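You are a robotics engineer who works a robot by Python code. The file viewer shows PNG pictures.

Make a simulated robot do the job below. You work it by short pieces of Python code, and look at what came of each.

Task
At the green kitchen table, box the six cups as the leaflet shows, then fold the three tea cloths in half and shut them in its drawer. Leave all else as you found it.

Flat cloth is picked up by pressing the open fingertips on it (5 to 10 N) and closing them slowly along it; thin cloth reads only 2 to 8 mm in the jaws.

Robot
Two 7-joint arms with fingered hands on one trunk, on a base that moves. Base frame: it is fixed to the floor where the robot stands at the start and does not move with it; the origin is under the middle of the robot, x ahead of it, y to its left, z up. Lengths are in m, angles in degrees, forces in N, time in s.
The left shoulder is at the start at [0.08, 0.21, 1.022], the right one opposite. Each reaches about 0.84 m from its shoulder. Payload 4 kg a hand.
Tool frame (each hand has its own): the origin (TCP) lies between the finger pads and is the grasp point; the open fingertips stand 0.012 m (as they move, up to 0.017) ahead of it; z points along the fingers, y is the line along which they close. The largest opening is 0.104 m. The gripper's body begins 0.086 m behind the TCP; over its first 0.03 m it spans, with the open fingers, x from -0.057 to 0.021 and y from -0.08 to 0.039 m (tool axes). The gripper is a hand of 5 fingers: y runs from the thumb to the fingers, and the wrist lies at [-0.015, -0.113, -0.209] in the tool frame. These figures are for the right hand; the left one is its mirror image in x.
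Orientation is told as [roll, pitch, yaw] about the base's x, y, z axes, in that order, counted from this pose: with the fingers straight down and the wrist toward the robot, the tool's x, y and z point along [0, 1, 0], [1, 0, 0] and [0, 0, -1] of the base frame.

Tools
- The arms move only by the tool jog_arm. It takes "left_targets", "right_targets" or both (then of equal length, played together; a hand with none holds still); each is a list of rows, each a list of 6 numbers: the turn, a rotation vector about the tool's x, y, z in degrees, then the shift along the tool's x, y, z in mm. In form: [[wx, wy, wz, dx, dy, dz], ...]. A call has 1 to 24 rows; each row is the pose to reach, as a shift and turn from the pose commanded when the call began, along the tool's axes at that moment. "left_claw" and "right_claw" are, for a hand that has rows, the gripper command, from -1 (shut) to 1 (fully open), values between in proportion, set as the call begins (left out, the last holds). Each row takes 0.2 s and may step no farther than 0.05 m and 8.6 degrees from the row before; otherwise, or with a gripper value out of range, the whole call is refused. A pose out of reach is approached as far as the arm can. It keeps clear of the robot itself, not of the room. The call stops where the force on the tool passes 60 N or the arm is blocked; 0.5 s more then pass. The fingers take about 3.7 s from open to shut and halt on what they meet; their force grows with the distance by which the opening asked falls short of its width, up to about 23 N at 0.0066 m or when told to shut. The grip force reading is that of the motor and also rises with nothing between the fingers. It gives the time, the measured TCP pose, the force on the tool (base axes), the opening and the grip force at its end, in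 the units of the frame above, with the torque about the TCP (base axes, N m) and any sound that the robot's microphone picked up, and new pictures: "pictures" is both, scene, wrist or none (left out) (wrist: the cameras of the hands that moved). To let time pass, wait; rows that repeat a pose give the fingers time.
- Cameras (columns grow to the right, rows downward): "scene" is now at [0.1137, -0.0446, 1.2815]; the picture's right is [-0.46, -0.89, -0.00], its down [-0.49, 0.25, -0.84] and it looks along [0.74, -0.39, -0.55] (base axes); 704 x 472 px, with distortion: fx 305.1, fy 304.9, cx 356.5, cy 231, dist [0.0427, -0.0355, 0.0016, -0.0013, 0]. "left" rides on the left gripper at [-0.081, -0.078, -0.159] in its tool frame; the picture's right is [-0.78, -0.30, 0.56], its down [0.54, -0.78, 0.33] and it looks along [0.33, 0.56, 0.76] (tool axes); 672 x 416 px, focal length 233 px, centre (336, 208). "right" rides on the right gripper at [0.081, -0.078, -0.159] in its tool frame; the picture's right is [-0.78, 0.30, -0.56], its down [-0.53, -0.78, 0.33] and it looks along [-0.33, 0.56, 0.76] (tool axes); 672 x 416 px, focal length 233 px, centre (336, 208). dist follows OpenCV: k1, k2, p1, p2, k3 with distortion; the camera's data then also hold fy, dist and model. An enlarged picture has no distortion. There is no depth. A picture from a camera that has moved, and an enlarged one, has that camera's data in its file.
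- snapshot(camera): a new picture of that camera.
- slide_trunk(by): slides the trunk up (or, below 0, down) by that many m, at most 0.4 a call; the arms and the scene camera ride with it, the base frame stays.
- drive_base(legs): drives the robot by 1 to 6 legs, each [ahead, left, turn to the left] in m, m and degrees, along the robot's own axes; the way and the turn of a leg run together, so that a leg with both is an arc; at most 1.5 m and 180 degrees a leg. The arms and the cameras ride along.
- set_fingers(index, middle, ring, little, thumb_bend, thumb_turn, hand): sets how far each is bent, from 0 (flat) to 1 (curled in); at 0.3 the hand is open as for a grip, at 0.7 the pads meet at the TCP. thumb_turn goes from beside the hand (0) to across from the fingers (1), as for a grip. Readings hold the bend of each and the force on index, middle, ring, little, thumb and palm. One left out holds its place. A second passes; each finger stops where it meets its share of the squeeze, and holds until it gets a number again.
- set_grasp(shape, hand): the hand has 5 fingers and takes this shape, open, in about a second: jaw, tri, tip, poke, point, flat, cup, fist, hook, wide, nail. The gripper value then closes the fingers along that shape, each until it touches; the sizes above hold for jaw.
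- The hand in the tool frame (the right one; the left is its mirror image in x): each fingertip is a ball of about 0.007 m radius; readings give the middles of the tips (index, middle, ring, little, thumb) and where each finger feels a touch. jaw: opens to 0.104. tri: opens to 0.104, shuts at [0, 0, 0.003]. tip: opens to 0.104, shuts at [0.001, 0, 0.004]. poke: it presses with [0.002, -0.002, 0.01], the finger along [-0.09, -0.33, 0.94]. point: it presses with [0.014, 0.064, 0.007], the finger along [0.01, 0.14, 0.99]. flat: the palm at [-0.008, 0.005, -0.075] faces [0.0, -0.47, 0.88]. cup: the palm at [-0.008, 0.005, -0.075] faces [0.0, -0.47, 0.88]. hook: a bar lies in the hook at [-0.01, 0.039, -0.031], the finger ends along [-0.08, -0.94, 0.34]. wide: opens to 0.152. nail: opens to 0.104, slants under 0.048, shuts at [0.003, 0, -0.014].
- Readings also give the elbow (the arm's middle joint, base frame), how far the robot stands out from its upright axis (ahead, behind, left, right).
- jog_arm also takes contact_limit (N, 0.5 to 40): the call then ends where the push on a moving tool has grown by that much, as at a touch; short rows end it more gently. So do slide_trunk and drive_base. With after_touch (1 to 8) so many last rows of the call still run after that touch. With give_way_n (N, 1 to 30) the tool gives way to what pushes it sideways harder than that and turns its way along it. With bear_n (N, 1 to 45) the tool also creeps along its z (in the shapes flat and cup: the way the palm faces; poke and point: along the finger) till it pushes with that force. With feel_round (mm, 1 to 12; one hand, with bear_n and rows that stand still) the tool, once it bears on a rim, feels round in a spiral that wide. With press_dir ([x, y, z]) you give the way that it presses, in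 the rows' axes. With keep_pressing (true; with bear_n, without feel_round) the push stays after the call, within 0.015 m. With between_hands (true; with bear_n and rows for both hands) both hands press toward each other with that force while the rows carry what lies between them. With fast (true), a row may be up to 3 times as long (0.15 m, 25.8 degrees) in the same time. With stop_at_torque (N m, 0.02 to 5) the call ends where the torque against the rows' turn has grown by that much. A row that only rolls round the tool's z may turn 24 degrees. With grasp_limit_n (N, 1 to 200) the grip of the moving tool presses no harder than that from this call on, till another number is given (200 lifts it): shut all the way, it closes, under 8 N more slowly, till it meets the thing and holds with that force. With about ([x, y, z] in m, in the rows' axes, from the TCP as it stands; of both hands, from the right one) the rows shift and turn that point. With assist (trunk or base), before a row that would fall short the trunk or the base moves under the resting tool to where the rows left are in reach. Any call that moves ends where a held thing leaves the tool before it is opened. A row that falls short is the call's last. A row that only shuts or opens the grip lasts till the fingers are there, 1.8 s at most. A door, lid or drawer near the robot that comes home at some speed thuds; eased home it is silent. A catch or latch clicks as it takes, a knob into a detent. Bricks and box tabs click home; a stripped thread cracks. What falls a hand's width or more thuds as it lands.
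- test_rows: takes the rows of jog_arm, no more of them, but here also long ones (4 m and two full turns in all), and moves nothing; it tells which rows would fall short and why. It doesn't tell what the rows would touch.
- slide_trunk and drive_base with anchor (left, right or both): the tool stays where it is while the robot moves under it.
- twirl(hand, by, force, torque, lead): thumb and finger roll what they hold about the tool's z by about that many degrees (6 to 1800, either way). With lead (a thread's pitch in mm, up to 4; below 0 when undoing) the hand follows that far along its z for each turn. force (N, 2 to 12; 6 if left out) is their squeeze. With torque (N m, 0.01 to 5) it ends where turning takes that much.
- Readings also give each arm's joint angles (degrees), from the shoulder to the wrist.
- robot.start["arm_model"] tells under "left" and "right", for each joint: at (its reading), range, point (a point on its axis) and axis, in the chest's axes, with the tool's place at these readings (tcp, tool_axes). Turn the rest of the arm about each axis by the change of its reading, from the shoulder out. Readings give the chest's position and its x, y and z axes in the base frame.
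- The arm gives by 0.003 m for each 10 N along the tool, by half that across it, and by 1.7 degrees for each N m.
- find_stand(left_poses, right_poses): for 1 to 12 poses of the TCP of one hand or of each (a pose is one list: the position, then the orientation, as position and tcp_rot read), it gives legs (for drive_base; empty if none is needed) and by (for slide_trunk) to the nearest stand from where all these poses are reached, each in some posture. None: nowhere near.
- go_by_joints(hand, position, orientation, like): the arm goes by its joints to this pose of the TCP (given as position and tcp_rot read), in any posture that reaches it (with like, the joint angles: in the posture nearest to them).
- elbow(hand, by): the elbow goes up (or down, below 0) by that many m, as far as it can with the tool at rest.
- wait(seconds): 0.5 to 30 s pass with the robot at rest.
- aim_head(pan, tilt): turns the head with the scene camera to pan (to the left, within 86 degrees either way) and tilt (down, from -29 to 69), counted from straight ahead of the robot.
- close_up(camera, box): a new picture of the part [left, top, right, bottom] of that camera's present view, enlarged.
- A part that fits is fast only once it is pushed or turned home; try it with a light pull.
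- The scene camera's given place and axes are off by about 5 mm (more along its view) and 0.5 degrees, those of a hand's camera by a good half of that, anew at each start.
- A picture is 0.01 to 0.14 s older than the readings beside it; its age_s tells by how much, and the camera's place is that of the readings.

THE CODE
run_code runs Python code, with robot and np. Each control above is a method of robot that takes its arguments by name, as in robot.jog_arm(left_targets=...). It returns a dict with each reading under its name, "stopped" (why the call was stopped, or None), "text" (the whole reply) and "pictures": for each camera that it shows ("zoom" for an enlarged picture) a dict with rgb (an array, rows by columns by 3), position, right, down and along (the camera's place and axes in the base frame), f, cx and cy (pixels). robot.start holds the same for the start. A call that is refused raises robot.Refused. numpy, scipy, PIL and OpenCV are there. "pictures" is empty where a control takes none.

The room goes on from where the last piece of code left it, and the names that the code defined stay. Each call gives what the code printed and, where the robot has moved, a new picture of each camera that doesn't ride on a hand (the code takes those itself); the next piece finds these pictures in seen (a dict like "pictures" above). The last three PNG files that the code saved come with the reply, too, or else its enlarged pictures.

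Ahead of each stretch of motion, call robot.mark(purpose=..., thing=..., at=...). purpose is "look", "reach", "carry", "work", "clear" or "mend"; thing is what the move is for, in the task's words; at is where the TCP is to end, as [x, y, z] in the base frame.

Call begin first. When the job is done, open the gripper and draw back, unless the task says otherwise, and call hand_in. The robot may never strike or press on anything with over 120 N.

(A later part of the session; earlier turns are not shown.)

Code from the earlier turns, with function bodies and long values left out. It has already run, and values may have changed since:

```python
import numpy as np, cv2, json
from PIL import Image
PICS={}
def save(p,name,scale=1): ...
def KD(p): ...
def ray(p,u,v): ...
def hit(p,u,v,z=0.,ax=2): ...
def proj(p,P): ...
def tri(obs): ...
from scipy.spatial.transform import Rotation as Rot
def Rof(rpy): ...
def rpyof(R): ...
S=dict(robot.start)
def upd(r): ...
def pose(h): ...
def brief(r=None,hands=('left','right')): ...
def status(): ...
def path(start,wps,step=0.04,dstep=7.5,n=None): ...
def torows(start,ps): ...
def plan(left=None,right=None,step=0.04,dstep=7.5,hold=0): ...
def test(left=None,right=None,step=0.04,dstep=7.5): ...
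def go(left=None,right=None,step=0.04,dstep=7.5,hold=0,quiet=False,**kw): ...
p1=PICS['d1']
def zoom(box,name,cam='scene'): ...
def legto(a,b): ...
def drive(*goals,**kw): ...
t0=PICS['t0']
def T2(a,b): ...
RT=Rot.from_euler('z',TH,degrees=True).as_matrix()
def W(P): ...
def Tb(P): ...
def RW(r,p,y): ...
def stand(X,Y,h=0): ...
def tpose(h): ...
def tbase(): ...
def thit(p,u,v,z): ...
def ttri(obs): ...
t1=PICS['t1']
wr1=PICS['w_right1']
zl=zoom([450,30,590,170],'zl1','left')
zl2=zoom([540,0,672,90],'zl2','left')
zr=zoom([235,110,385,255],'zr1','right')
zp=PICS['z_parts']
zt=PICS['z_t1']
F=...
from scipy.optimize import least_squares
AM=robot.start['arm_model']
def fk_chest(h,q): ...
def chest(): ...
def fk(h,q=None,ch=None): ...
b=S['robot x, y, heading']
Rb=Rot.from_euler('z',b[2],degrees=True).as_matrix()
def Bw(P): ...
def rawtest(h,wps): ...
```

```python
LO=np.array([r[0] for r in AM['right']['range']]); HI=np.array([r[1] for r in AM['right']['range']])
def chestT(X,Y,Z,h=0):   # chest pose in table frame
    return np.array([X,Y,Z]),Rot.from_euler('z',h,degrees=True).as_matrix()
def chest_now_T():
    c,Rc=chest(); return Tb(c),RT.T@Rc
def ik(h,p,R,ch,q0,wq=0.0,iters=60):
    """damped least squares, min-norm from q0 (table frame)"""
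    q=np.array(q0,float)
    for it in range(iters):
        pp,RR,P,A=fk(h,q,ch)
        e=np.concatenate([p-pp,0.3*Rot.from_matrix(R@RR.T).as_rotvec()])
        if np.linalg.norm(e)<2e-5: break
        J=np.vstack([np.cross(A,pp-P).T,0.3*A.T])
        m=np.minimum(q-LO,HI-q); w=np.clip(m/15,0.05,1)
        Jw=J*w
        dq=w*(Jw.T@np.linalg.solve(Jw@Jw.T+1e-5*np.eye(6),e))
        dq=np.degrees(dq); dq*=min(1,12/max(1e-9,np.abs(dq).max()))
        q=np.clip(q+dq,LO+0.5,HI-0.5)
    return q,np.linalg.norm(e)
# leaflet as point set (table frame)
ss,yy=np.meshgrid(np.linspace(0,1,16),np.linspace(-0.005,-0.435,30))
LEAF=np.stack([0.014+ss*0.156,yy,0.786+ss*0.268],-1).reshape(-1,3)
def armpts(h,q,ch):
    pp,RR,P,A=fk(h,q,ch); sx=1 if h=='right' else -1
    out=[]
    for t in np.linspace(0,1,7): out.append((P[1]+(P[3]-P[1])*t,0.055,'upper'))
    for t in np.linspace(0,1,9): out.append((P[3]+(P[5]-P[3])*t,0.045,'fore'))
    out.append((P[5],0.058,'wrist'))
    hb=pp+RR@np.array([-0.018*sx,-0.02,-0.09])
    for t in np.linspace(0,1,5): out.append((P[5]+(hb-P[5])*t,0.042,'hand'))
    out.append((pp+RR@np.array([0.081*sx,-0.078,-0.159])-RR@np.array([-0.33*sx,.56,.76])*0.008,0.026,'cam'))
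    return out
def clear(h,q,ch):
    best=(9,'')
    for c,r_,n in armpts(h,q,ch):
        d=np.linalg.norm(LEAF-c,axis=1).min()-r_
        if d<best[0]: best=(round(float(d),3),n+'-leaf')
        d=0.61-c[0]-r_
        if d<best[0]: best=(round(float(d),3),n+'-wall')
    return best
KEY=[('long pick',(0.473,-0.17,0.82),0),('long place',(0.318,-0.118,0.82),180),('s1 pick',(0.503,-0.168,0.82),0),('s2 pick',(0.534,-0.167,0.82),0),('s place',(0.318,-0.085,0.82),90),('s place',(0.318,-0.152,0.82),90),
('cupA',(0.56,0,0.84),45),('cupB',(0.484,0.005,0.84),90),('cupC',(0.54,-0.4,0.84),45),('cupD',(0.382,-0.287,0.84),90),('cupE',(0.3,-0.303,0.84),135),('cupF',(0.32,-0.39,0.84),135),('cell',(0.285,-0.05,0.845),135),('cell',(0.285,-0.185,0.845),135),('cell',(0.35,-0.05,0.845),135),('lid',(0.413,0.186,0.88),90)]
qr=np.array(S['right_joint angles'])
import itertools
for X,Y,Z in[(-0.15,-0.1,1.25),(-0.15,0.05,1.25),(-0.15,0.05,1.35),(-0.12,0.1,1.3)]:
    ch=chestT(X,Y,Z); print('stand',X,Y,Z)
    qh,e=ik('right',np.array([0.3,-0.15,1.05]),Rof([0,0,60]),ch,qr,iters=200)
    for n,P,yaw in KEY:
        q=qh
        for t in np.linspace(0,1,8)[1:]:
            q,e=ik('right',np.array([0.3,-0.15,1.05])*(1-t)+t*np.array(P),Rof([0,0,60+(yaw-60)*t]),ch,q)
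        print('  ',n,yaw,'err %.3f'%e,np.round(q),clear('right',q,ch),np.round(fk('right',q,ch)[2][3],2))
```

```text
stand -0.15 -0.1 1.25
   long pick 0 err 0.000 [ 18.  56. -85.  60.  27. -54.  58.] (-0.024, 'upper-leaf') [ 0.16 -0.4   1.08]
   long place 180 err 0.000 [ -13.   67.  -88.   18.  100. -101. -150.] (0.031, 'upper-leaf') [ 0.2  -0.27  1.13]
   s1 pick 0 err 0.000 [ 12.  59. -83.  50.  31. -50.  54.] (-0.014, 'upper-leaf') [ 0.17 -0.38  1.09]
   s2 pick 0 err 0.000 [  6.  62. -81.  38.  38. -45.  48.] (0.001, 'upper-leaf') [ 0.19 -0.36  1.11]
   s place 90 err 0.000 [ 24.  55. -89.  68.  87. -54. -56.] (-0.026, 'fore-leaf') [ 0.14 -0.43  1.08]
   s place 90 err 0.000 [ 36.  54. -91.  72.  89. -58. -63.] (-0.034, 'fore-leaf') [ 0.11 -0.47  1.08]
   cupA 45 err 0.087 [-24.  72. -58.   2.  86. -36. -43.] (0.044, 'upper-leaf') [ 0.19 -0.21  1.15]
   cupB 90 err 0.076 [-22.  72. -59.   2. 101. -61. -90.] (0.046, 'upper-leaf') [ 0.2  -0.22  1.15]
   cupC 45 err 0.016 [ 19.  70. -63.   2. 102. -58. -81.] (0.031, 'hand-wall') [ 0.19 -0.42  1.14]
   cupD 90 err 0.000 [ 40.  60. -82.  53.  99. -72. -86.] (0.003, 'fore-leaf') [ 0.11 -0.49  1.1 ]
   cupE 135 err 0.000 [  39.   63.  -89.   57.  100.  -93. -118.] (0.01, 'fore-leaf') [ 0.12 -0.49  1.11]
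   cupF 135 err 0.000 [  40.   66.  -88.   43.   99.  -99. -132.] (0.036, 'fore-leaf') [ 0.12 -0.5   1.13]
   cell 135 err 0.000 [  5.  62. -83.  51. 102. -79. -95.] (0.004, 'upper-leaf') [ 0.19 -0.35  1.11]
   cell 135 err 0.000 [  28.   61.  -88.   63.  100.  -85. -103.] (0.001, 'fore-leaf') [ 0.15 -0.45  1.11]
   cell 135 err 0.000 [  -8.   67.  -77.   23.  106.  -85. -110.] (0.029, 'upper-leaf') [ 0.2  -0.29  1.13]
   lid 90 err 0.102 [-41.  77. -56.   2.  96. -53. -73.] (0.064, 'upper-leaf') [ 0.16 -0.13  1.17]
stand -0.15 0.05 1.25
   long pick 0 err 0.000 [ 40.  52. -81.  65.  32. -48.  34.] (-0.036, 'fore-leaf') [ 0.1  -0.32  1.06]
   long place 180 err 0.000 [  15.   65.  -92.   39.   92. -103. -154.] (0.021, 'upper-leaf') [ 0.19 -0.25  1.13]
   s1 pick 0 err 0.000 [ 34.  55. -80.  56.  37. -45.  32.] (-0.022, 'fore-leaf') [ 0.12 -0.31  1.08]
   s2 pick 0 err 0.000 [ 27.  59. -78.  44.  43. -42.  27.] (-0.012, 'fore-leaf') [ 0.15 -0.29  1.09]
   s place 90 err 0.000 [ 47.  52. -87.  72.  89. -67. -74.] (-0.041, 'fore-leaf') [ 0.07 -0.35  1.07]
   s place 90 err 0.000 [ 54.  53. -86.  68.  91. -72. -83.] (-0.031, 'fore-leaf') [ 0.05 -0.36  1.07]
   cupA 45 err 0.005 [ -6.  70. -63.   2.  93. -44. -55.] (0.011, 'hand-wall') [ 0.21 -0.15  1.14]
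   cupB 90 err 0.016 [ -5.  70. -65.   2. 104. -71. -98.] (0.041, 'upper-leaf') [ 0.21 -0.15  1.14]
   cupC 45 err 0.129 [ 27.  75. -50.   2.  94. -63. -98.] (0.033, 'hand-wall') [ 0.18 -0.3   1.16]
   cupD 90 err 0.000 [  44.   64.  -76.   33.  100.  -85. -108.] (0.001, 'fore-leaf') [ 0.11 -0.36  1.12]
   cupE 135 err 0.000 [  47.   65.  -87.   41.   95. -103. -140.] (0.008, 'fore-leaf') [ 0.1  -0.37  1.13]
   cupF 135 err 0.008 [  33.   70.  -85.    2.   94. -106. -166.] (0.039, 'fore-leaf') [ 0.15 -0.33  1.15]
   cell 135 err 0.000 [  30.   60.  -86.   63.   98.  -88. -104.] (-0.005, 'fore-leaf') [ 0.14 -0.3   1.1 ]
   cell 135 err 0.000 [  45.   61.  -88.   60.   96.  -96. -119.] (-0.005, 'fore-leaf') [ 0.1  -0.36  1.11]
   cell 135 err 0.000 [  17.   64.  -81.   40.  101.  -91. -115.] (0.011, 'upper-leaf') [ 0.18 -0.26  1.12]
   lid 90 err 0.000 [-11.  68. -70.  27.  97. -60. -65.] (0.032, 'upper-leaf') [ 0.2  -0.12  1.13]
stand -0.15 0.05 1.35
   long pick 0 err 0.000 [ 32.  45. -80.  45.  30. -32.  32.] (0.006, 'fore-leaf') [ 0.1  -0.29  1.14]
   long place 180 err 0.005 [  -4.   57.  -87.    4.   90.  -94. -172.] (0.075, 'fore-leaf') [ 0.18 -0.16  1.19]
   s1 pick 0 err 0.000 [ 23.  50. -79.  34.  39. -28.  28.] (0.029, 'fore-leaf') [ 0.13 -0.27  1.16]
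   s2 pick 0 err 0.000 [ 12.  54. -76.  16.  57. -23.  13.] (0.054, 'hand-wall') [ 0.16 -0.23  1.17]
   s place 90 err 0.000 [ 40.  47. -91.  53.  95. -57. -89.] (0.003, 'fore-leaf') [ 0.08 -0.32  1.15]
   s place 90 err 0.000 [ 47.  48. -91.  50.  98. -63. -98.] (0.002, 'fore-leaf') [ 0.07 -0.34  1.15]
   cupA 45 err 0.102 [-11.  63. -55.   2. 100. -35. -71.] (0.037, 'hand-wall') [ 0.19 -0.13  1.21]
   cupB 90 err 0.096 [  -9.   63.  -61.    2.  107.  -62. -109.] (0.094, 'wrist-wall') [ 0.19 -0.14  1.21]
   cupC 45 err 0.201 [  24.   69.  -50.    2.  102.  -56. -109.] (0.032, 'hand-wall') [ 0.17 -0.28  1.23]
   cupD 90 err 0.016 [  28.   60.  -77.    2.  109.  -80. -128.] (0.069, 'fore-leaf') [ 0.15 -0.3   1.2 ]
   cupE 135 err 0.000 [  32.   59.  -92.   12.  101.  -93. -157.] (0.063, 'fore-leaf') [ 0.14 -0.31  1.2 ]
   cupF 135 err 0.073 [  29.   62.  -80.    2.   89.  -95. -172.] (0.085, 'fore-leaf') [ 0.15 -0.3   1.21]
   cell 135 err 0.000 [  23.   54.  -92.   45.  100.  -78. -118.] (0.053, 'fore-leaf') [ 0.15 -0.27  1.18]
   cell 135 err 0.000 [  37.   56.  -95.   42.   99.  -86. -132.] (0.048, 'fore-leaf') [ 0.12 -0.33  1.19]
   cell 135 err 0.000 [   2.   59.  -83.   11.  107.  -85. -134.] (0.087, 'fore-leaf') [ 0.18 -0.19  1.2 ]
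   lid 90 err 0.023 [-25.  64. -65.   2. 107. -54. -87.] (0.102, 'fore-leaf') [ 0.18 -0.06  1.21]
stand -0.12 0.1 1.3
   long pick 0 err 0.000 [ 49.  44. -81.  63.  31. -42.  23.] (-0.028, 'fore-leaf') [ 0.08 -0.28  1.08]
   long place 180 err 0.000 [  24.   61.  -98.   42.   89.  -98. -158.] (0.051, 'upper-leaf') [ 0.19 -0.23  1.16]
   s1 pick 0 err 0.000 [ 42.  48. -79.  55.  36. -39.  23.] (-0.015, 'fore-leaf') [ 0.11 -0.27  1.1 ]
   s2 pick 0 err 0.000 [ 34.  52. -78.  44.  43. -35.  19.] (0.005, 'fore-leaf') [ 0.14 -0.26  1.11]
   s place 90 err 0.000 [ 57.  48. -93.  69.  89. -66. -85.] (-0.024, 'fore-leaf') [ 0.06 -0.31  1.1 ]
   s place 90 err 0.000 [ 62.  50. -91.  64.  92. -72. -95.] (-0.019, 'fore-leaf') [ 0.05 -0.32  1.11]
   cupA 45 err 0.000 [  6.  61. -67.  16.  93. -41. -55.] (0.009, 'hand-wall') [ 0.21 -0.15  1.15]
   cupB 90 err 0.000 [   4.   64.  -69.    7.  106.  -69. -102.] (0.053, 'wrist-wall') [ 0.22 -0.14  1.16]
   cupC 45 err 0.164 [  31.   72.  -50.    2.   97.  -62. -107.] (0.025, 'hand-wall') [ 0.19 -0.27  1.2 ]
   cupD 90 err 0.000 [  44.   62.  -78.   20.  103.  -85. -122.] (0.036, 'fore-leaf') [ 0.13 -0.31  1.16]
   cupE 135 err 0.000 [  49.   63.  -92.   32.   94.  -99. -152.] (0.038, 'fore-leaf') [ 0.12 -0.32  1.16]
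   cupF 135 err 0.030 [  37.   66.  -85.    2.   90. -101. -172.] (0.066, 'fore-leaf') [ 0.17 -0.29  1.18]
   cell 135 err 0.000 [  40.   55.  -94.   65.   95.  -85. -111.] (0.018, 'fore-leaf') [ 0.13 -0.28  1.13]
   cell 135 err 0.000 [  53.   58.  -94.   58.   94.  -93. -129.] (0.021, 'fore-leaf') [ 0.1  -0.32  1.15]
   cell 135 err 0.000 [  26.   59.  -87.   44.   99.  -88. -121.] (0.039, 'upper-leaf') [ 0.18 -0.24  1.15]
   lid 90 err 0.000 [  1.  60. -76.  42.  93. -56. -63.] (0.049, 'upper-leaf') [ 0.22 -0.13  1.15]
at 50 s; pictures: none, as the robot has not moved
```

```python
def swivel(h,q,ch):
    pp,RR,P,A=fk(h,q,ch); s,e,w=P[1],P[3],P[5]; u=(w-s)/np.linalg.norm(w-s)
    dn=np.array([0,0,-1.]); dn=dn-u*(dn@u); dn/=np.linalg.norm(dn)
    side=np.cross(u,dn); side*=(1 if h=='left' else -1)   # outward
    v=e-s; return np.degrees(np.arctan2(v@side,v@dn))
def ik_sw(h,p,R,ch,sw,q0):
    def f(q):
        pp,RR,P,A=fk(h,q,ch)
        return np.concatenate([p-pp,0.3*Rot.from_matrix(R@RR.T).as_rotvec(),[0.0005*((swivel(h,q,ch)-sw+180)%360-180)]])
    r=least_squares(f,np.clip(q0,LO+1.1,HI-1.1),bounds=(LO+1,HI-1),max_nfev=40,xtol=1e-6,ftol=1e-6)
    return r.x,np.linalg.norm(r.fun)
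MIR=np.array([-1,1,-1,1,-1,1,-1.])
print(swivel('right',qr,chest_now_T()),swivel('left',S['left_joint angles'],chest_now_T()))
import time
def survey(h,ch,keys,sws=(60,90,120,150)):
    for n,P,yaw in keys:
        s=''
        yw=yaw if h=='right' else -yaw
        for sw in sws:
            q0=np.array([30,70,-sw,50,40+yaw*0.35,-60,50-yaw*1.1]); q0=q0 if h=='right' else q0*MIR
            q,e=ik_sw(h,np.array(P),Rof([0,0,yw]),ch,sw,q0)
            c=clear(h,q,ch); s+=' | %d: '%sw+('%.3f %s el%d'%(c[0],c[1][:7],q[3]) if e<0.002 else '  -- (%.2f)    '%e)
        print('  %-10s %4d'%(n,yw),s)
t_=time.time()
ch=chestT(-0.12,0.0,1.28); print('left'); survey('left',ch,KEY)
ch=chestT(-0.12,0.0,1.28); print('right'); survey('right',ch,KEY)
print(time.time()-t_)
```

```text
74.65241315391808 -54.49267802201057
left
  long pick     0  | 60: 0.032 fore-le el3 | 90: 0.043 fore-le el3 | 120:   -- (0.06)     | 150:   -- (0.03)    
  long place -180  | 60:   -- (0.14)     | 90:   -- (0.13)     | 120:   -- (0.12)     | 150:   -- (0.12)    
  s1 pick       0  | 60:   -- (0.02)     | 90:   -- (0.02)     | 120:   -- (0.06)     | 150:   -- (0.04)    
  s2 pick       0  | 60:   -- (0.04)     | 90:   -- (0.04)     | 120:   -- (0.07)     | 150:   -- (0.05)    
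  s place     -90  | 60: 0.065 cam-lea el64 | 90: 0.065 cam-lea el64 | 120:   -- (0.05)     | 150:   -- (0.18)    
  s place     -90  | 60: 0.065 cam-lea el54 | 90: 0.065 cam-lea el54 | 120:   -- (0.05)     | 150:   -- (0.21)    
  cupA        -45  | 60: 0.009 hand-wa el12 | 90: 0.009 hand-wa el12 | 120:   -- (0.05)     | 150:   -- (0.03)    
  cupB        -90  | 60: 0.053 wrist-w el8 | 90: 0.053 wrist-w el8 | 120:   -- (0.05)     | 150:   -- (0.20)    
  cupC        -45  | 60:   -- (0.15)     | 90:   -- (0.15)     | 120:   -- (0.16)     | 150:   -- (0.15)    
  cupD        -90  | 60:   -- (0.02)     | 90:   -- (0.02)     | 120:   -- (0.05)     | 150:   -- (0.04)    
  cupE       -135  | 60:   -- (0.23)     | 90:   -- (0.23)     | 120:   -- (0.22)     | 150:   -- (0.22)    
  cupF       -135  | 60:   -- (0.27)     | 90:   -- (0.27)     | 120:   -- (0.26)     | 150:   -- (0.26)    
  cell       -135  | 60:   -- (0.13)     | 90:   -- (0.13)     | 120:   -- (0.12)     | 150:   -- (0.11)    
  cell       -135  | 60:   -- (0.18)     | 90:   -- (0.18)     | 120:   -- (0.17)     | 150:   -- (0.17)    
  cell       -135  | 60:   -- (0.15)     | 90:   -- (0.15)     | 120:   -- (0.14)     | 150:   -- (0.14)    
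  lid         -90  | 60: 0.124 wrist-w el54 | 90: 0.124 wrist-w el54 | 120:   -- (0.05)     | 150:   -- (0.14)    
right
  long pick     0  | 60: -0.031 fore-le el68 | 90: 0.039 fore-le el68 | 120: 0.096 fore-le el68 | 150:   -- (0.01)    
  long place  180  | 60: -0.005 upper-l el41 | 90: 0.059 upper-l el41 | 120: 0.116 upper-l el41 | 150:   -- (0.00)    
  s1 pick       0  | 60: -0.022 fore-le el59 | 90: 0.047 upper-l el59 | 120: 0.085 hand-wa el59 | 150:   -- (0.00)    
  s2 pick       0  | 60: -0.016 upper-l el49 | 90: 0.050 upper-l el49 | 120: 0.054 hand-wa el49 | 150:   -- (0.00)    
  s place      90  | 60: -0.029 fore-le el75 | 90: 0.028 fore-le el75 | 120: 0.065 cam-lea el75 | 150:   -- (0.01)    
  s place      90  | 60: -0.040 fore-le el74 | 90: 0.016 fore-le el74 | 120: 0.065 cam-lea el74 | 150:   -- (0.01)    
  cupA         45  | 60: 0.009 hand-wa el12 | 90: 0.009 hand-wa el12 | 120: 0.009 hand-wa el12 | 150:   -- (0.01)    
  cupB         90  | 60: 0.053 wrist-w el6 | 90: 0.053 wrist-w el6 | 120: 0.053 wrist-w el6 | 150:   -- (0.01)    
  cupC         45  | 60:   -- (0.02)     | 90:   -- (0.02)     | 120:   -- (0.02)     | 150:   -- (0.03)    
  cupD         90  | 60: -0.010 fore-le el47 | 90: 0.039 fore-le el47 | 120: 0.087 fore-le el47 | 150:   -- (0.01)    
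  cupE        135  | 60: -0.014 fore-le el53 | 90: 0.039 fore-le el53 | 120: 0.089 fore-le el53 | 150:   -- (0.00)    
  cupF        135  | 60: 0.010 fore-le el31 | 90: 0.044 fore-le el31 | 120: 0.083 fore-le el31 | 150:   -- (0.00)    
  cell        135  | 60: -0.018 upper-l el65 | 90: 0.064 upper-l el65 | 120: 0.096 cam-lea el65 | 150:   -- (0.01)    
  cell        135  | 60: -0.019 fore-le el67 | 90: 0.047 fore-le el67 | 120: 0.096 cam-lea el67 | 150:   -- (0.00)    
  cell        135  | 60: 0.003 upper-l el44 | 90: 0.070 upper-l el44 | 120: 0.111 wrist-w el44 | 150:   -- (0.01)    
  lid          90  | 60: 0.050 upper-l el23 | 90: 0.091 upper-l el23 | 120: 0.124 wrist-w el23 | 150:   -- (0.01)    
5.344949960708618
at 50 s; pictures: none, as the robot has not moved
```

```python
MIR=np.ones(7)
print(fk_chest('left',qr)[0],fk_chest('right',qr)[0],fk_chest('left',qr)[2][3])
ch=chestT(-0.12,-0.03,1.28); print('left'); survey('left',ch,KEY,(40,70,100))
for sw in(40,60,80):
    q,e=ik_sw('left',np.array([0.33,0.2,1.02]),Rof([0,0,-70]),ch,sw,np.array([30,70,-sw,50,70,-60,-40])); print(sw,q.round(),e,fk('left',q,ch)[2][[3,5]])
for sw in(100,115,125):
    q,e=ik_sw('right',np.array([0.42,-0.17,1.0]),Rof([0,0,0]),ch,sw,qr); print(sw,q.round(),e,fk('right',q,ch)[2][[3,5]],clear('right',q,ch))
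# wall cabinet corner
print(ttri([(p1,727/2,52/2),(t0,1159/2,38/2),(t1,1040/2,0/2)][:2]),ttri([(p1,843/2,52/2),(t0,1300/2,77/2),(t1,1120/2,57/2)]))
```

```text
[ 0.3569  0.1984 -0.1404] [ 0.3568 -0.1954 -0.1397] [ 0.1877  0.4895 -0.0365]
left
  long pick     0  | 40: 0.014 fore-le el22 | 70: 0.043 fore-le el22 | 100: 0.068 fore-le el22
  long place -180  | 40:   -- (0.02)     | 70:   -- (0.02)     | 100:   -- (0.02)    
  s1 pick       0  | 40: 0.033 fore-le el3 | 70: 0.045 fore-le el3 | 100: 0.057 fore-le el3
  s2 pick       0  | 40:   -- (0.02)     | 70:   -- (0.02)     | 100:   -- (0.02)    
  s place     -90  | 40: 0.065 cam-lea el67 | 70: 0.065 cam-lea el67 | 100: 0.065 cam-lea el67
  s place     -90  | 40: 0.064 fore-le el59 | 70: 0.065 cam-lea el59 | 100: 0.065 cam-lea el59
  cupA        -45  | 40: 0.009 hand-wa el17 | 70: 0.009 hand-wa el17 | 100: 0.009 hand-wa el17
  cupB        -90  | 40: 0.053 wrist-w el13 | 70: 0.053 wrist-w el13 | 100: 0.053 wrist-w el13
  cupC        -45  | 40:   -- (0.13)     | 70:   -- (0.13)     | 100:   -- (0.13)    
  cupD        -90  | 40:   -- (0.01)     | 70:   -- (0.01)     | 100:   -- (0.01)    
  cupE       -135  | 40:   -- (0.03)     | 70:   -- (0.03)     | 100:   -- (0.03)    
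  cupF       -135  | 40:   -- (0.09)     | 70:   -- (0.09)     | 100:   -- (0.09)    
  cell       -135  | 40: 0.112 fore-le el59 | 70: 0.116 cam-lea el59 | 100: 0.116 cam-lea el59
  cell       -135  | 40: 0.043 fore-le el35 | 70: 0.078 fore-le el35 | 100: 0.096 cam-lea el35
  cell       -135  | 40: 0.111 wrist-w el36 | 70: 0.111 wrist-w el36 | 100: 0.111 wrist-w el36
  lid         -90  | 40: 0.124 wrist-w el52 | 70: 0.124 wrist-w el52 | 100: 0.124 wrist-w el52
40 [ 60.  49. -57.  95.  77. -95. -49.] 1.1362746272710227e-14 [[0.0558 0.3799 1.0758]
 [0.3052 0.3117 1.2292]]
60 [ 67.  63. -75.  95.  90. -81. -47.] 4.858044327271904e-11 [[0.0453 0.4321 1.1379]
 [0.3052 0.3117 1.2292]]
80 [ 69.  77. -89.  95. 105. -66. -49.] 9.854971225837337e-09 [[0.0453 0.462  1.214 ]
 [0.3052 0.3117 1.2292]]
100 [  40.   90. -105.   99.   51.  -60.   74.] 3.73385684851424e-13 [[ 0.1765 -0.4449  1.2859]
 [ 0.3066 -0.185   1.2092]] (0.149, 'wrist-leaf')
115 [  36.  101. -115.   99.   56.  -51.   82.] 5.185127198932569e-13 [[ 0.1855 -0.4244  1.3447]
 [ 0.3066 -0.185   1.2092]] (0.149, 'wrist-leaf')
125 [  32.  107. -123.   99.   59.  -44.   88.] 5.402249556313715e-09 [[ 0.1894 -0.4026  1.3804]
 [ 0.3066 -0.185   1.2092]] (0.149, 'wrist-leaf')
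(array([ 0.6459, -0.556 ,  1.3314]), array([0.0035, 0.0035])) (array([ 0.3511, -0.5461,  1.3291]), array([0.0012, 0.0007, 0.0015]))
at 50 s; pictures: none, as the robot has not moved
```

```python
def gj(h,pT,rpy,like=None):
    kw={} if like is None else dict(like=[float(x) for x in like])
    r=upd(robot.go_by_joints(hand=h,position=[float(x) for x in W(pT)],orientation=[float(x) for x in rpyof(RW(*rpy))],**kw)); brief(r,(h,)); return r
def arm(h):
    ch=chest_now_T(); q=np.array(S[h+'_joint angles']); p_,o_=tpose(h)
    print(h,'T',p_.round(4),o_.round(1),'q',q,'sw %.0f'%swivel(h,q,ch),'elbow',Tb(S[h+'_elbow']).round(2),clear(h,q,ch))
robot.mark(purpose="reach",thing="lid (left hand to wait above it, clear of the head's view)",at=list(W([0.33,0.2,1.02])))
r=gj('left',(0.09,0.35,1.19),(0,0,-70),[67,63,-75,95,90,-81,-47]); arm('left')
robot.mark(purpose="reach",thing="long divider",at=list(W([0.473,-0.17,0.82])))
r=upd(robot.elbow(hand='right',by=0.1)); brief(r,('right',)); arm('right')
```

```text
left p [1.2092, -0.5547, 1.1903] rot [0.2, 0.1, 113.5] F [0.5, -0.4, -0.9] w 0.1037 gf 0.0 ff [0.0, 0.0, 0.0, 0.0, 0.1, 0.1]
left T [0.0897 0.3498 1.1903] [  0.2   0.1 -70.1] q [ 67.3  60.  -72.4  96.5  88.  -83.4 -47.4] sw 56 elbow [-0.2   0.57  1.3 ] (0.407, 'hand-leaf')
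right p [1.2736, -0.1203, 1.3107] rot [-0.2, 0.0, -176.8] F [0.1, 0.5, 0.3] w 0.1037 gf 0.1 ff [0.0, 0.0, 0.0, 0.0, 0.0, 0.1]
right T [-0.0016 -0.0798  1.3107] [-0.2  0.  -0.4] q [ 71.8 100.3 -69.6 138.   77.3 -82.3  69.8] sw 93 elbow [-0.21 -0.38  1.5 ] (0.356, 'hand-leaf')
at 57 s; pictures: scene
```

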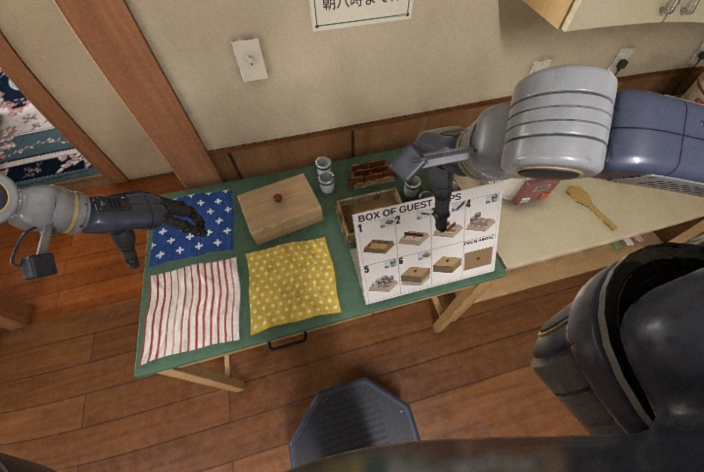

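```python
save(seen['scene'],'t2'); zoom([130,170,370,390],'z_cloths'); 
save(robot.snapshot(camera='left')['pictures']['left'],'wl2')
r=drive(stand(-0.13,-0.03)); print(tbase())
save(r['pictures']['scene'],'t3',2)
save(robot.snapshot(camera='left')['pictures']['left'],'wl3',2)
save(robot.snapshot(camera='right')['pictures']['right'],'wr3',2)
```

```text
left p [0.9645, -0.4202, 1.1898] rot [-0.1, 0.2, 113.6] F [-0.3, 0.4, -0.6] w 0.1037 gf 0.0 ff [0.0, 0.1, 0.1, 0.0, 0.1, 0.0]
right p [1.0287, 0.014, 1.3099] rot [0.0, 0.1, -176.8] F [0.1, -0.3, 0.5] w 0.1037 gf 0.0 ff [0.0, 0.0, 0.0, 0.0, 0.0, 0.1]
t 60.1 base [1.401, -0.1598, -176.4] out [0.52, 0.27, 0.53, 0.56] chest [1.3969, -0.1617, 1.4511] trunk [-0.826, 0.014] head [-14.9, 57.8]
(np.float64(-0.12625688859423048), np.float64(-0.03242280189163321), 0.03999999999996362)
at 60 s; pictures: scene, t3.png, wl3.png, wr3.png
```

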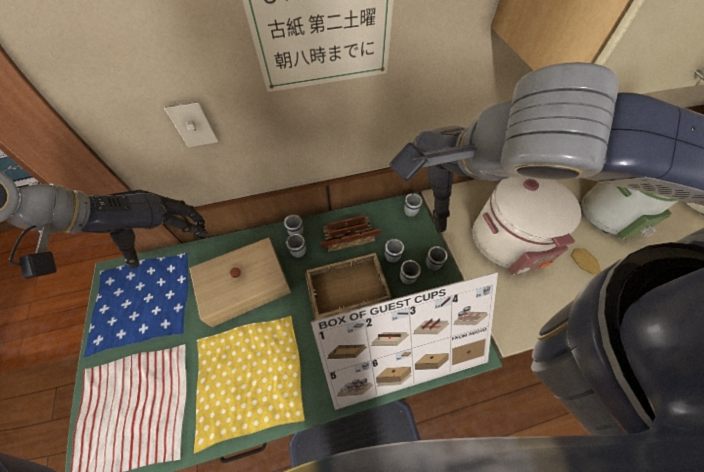

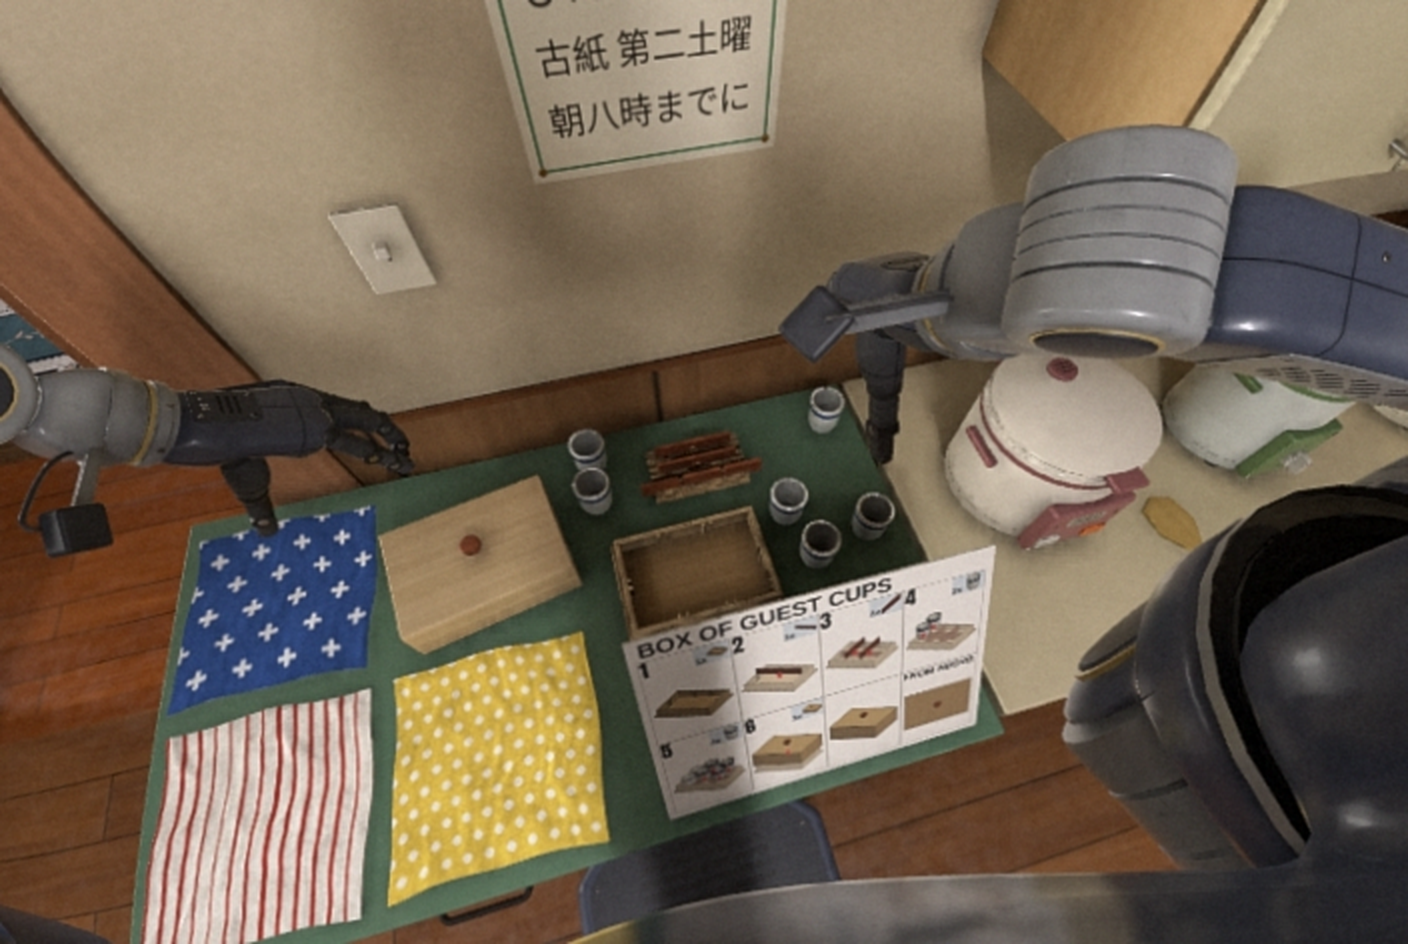

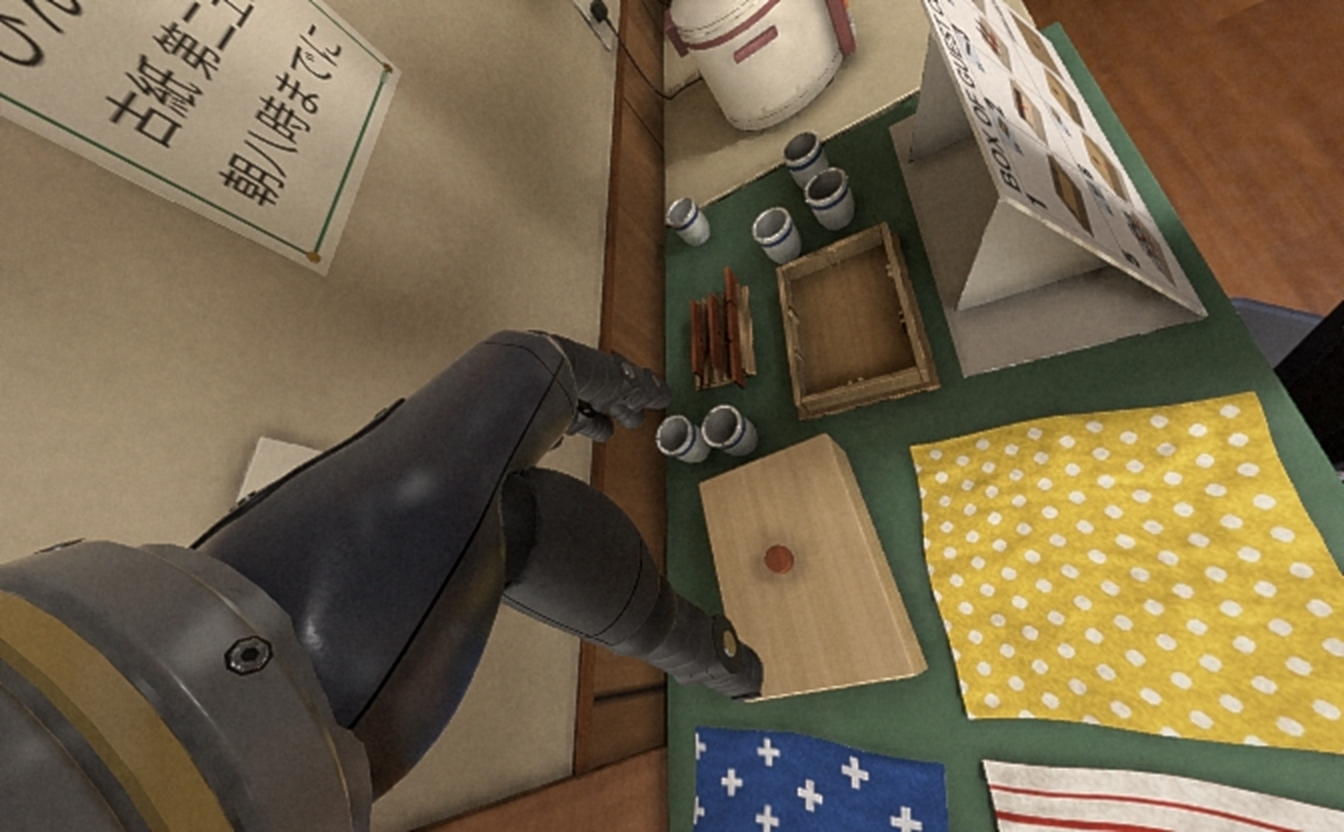

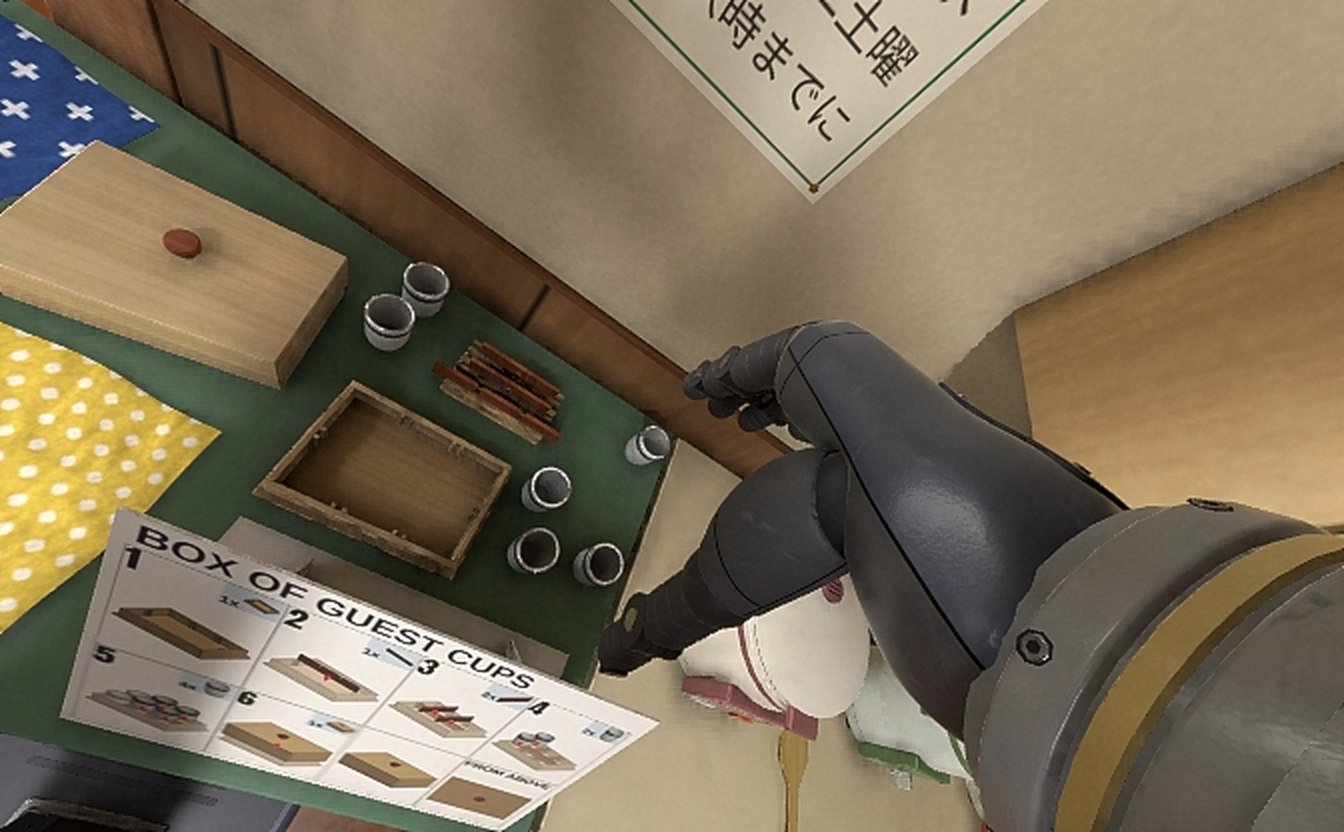

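```python
SIZE={'scene':(704,472),'left':(672,416),'right':(672,416)}
HR={}
def hires(cam,name,box=None,scale=4,pts=None,margin=8):
    Wd,Hd=SIZE[cam]; base=robot.snapshot(camera=cam)['pictures'][cam]
    if pts is not None:
        uv=proj(base,[W(q) for q in pts]); box=[uv[:,0].min()-margin,uv[:,1].min()-margin,uv[:,0].max()+margin,uv[:,1].max()+margin]
    if box is None: box=[0,0,Wd,Hd]
    l,t,r_,b_=max(0,int(box[0])),max(0,int(box[1])),min(Wd,int(box[2])+1),min(Hd,int(box[3])+1)
    tw,th=int(Wd/scale),int(Hd/scale); F=base['f']*scale
    cx=(base['cx']-l)*scale; cy=(base['cy']-t)*scale
    can=np.zeros((int((b_-t)*scale),int((r_-l)*scale),3),np.uint8)
    xs=np.unique(np.round(np.linspace(l,max(l,r_-tw),max(1,int(np.ceil((r_-l-4)/(tw-6)))))).astype(int))
    ys=np.unique(np.round(np.linspace(t,max(t,b_-th),max(1,int(np.ceil((b_-t-4)/(th-6)))))).astype(int))
    for x in xs:
        for y in ys:
            x=int(min(x,Wd-tw)); y=int(min(y,Hd-th))
            z=robot.close_up(camera=cam,box=[x,y,x+tw,y+th])['pictures']['zoom']
            Ra=np.array([z['right'],z['down'],z['along']]); Rb_=np.array([base['right'],base['down'],base['along']])
            Hm=np.array([[F,0,cx],[0,F,cy],[0,0,1]])@Rb_@np.linalg.inv(Ra)@np.linalg.inv(KD(z)[0])
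            im=np.asarray(z['rgb']).astype(np.uint8)
            w=cv2.warpPerspective(im,Hm,(can.shape[1],can.shape[0]),flags=cv2.INTER_CUBIC,borderMode=cv2.BORDER_REPLICATE)
            m=cv2.warpPerspective(np.ones(im.shape[:2],np.uint8),Hm,(can.shape[1],can.shape[0]),flags=cv2.INTER_NEAREST)>0
            can[m]=w[m]
    q=dict(rgb=can,position=np.array(base['position']),right=np.array(base['right']),down=np.array(base['down']),along=np.array(base['along']),f=F,cx=cx,cy=cy,cam=cam,base=list(S['robot x, y, heading']))
    if cam!='scene': q['tool']=pose(cam)
    HR[name]=q; return q
def show(q,name,box=None,scale=1,gain=1.0):
    im=q['rgb'] if isinstance(q,dict) else q
    if box is not None: im=im[box[1]:box[3],box[0]:box[2]]
    if gain!=1: im=(255*(im/255.)**(1/gain)).astype(np.uint8)
    if scale!=1: im=cv2.resize(im,None,fx=scale,fy=scale,interpolation=cv2.INTER_CUBIC if scale>1 else cv2.INTER_AREA)
    Image.fromarray(im).save(name+'.png')
AREA=[(x,y,z) for x in(0.0,0.6) for y in(0.35,-0.46) for z in(0.785,0.87)]
t_=time.time()
for c in('scene','left','right'):
    q=hires(c,c+'3',pts=AREA,scale=4); print(c,q['rgb'].shape,time.time()-t_); show(q,'hr_'+c,scale=0.8,gain=1.3)
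```

```text
scene (1200, 1468, 3) 4.243856430053711
left (1664, 1464, 3) 10.637913465499878
right (1588, 1424, 3) 17.264709949493408
at 60 s; pictures: hr_scene.png, hr_left.png, hr_right.png
```

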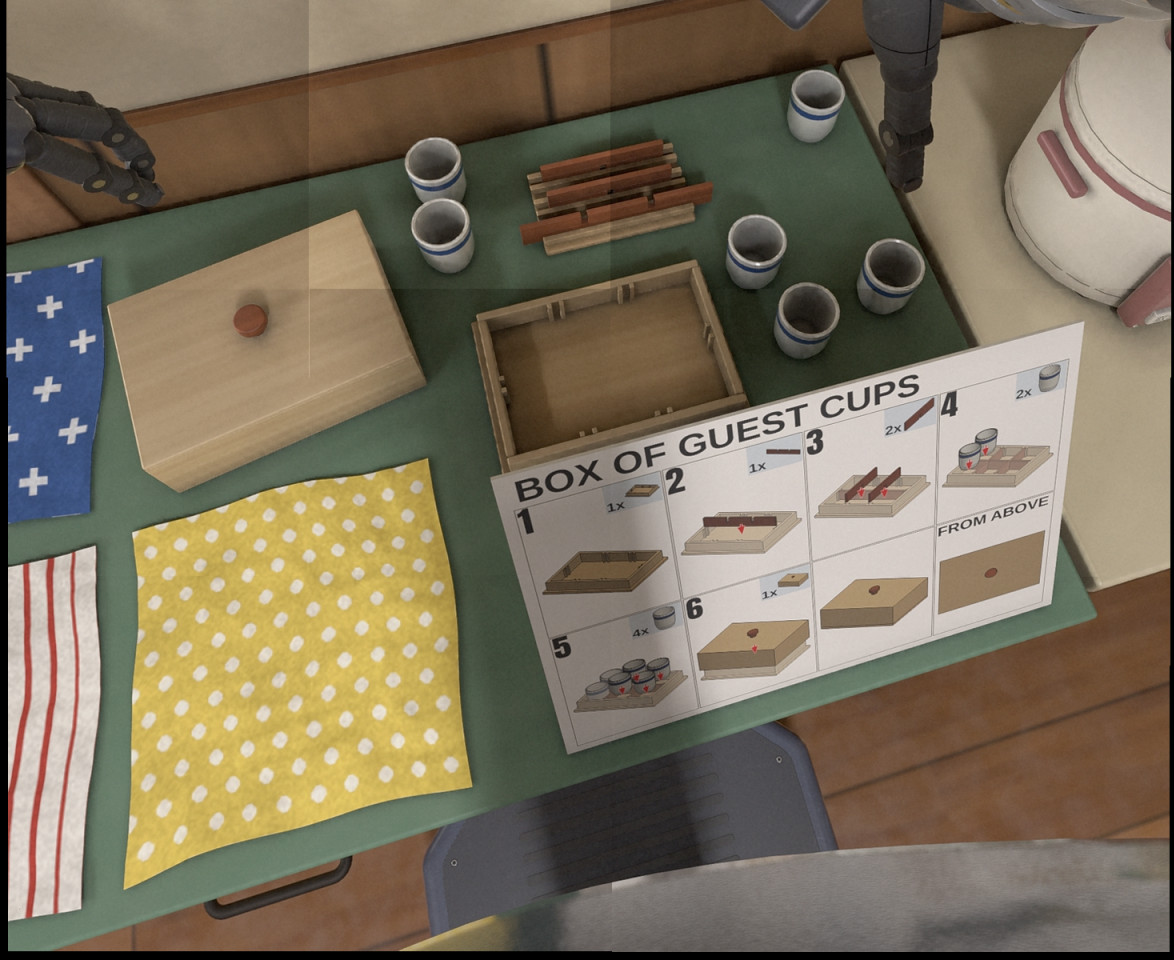

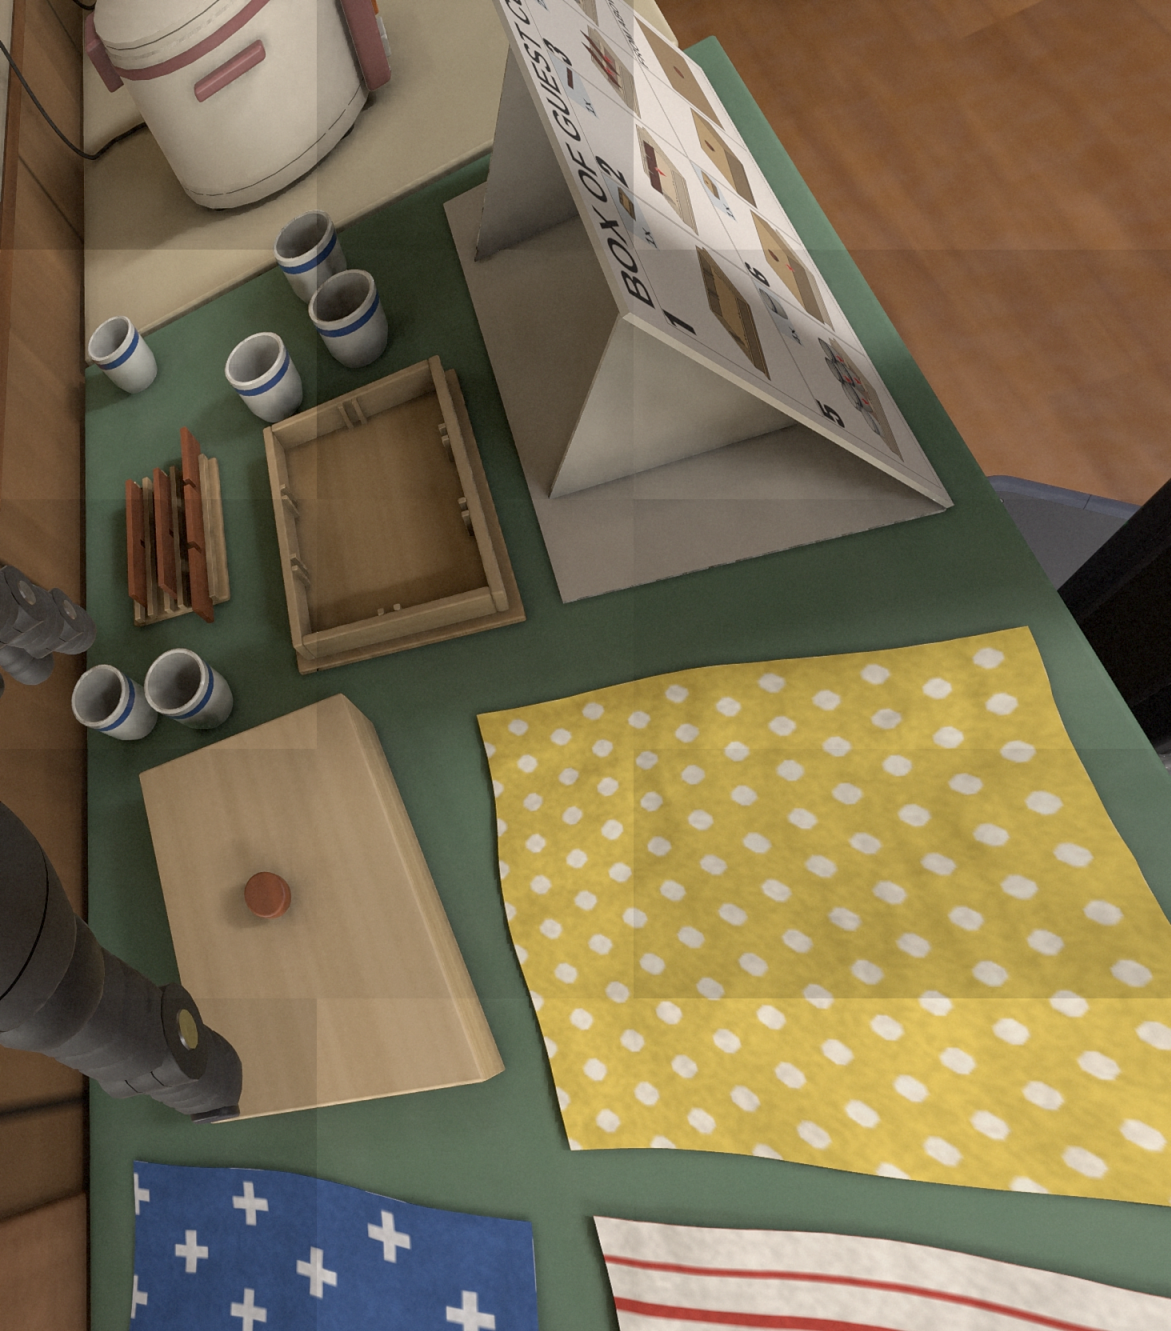

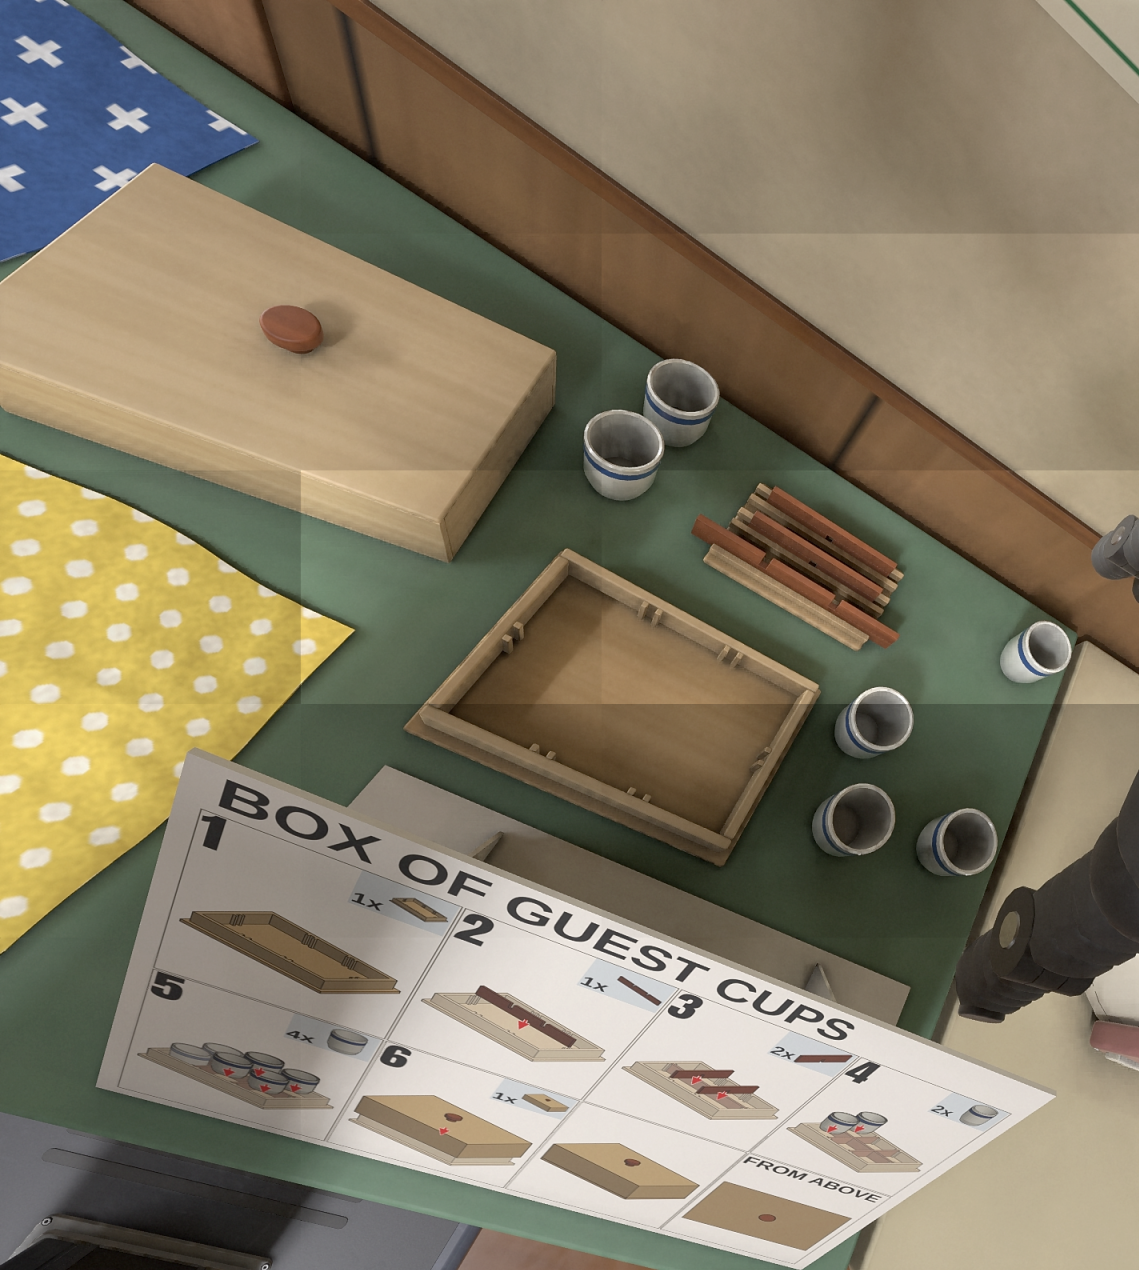

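```python
robot.mark(purpose="reach",thing="long divider",at=list(W([0.473,-0.17,0.82])))
r=upd(robot.slide_trunk(by=-0.16)); brief(r); status()
for c in('scene','left','right'): hires(c,c+'4',pts=AREA,scale=4)
r=upd(robot.set_grasp(shape='tri',hand='right')); print(S['right_fingertips'],S['right_bend'])
def TP(x,y,z,yaw=0,roll=0,pitch=0): return (W([x,y,z]),RW(roll,pitch,yaw))
r=go(right=[TP(0.36,-0.2,1.1),TP(0.44,-0.18,0.98)],right_claw=-0.5); arm('right'); print(S['right_fingertips'],S['right_bend'])
```

```text
left p [0.966, -0.4206, 1.0307] rot [-0.1, 0.1, 113.5] F [0.0, -0.4, -0.9] w 0.1037 gf 0.0 ff [0.1, 0.0, 0.1, 0.1, 0.0, 0.1]
right p [1.0304, 0.0131, 1.151] rot [-0.1, 0.0, -176.8] F [0.5, 0.2, 0.0] w 0.1037 gf 0.1 ff [0.0, 0.0, 0.0, 0.0, 0.1, 0.0]
t 62.7 base [1.4012, -0.1598, -176.4] out [0.52, 0.27, 0.53, 0.56] chest [1.3995, -0.1627, 1.2913] trunk [-0.666, 0.174] head [-14.9, 57.9]
[[0.0095, 0.058, 0.003], [-0.0096, 0.0593, 0.004], [-0.0247, -0.0083, -0.0495], [-0.0376, -0.0085, -0.0562], [-0.0006, -0.0597, 0.0019]] [0.31, 0.3, 0.92, 0.92, 0.3, 0.97]
right p [0.8262, -0.0481, 0.9786] rot [-0.3, 0.1, -176.3] F [-0.5, -0.4, 0.8] w 0.025 gf 0.0 ff [0.0, 0.0, 0.0, 0.0, 0.1, 0.1]
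  > right joints allow a turn about the tool's z of: [140.0, -140.0]
right T [ 0.4405 -0.1796  0.9786] [-0.3  0.1  0.1] q [ 40.2  76.6 -98.4  91.9  43.  -62.5  63.6] sw 86 elbow [ 0.16 -0.44  1.22] (0.117, 'upper-leaf')
[[0.0089, 0.0198, 0.0036], [-0.0086, 0.02, 0.0036], [-0.0257, -0.0067, -0.0569], [-0.0354, -0.0094, -0.0617], [0.0007, -0.0209, 0.0029]] [0.6, 0.6, 0.95, 0.96, 0.61, 1.0]
at 66 s; pictures: scene, 141_zoom.png, 142_zoom.png, 143_zoom.png
```

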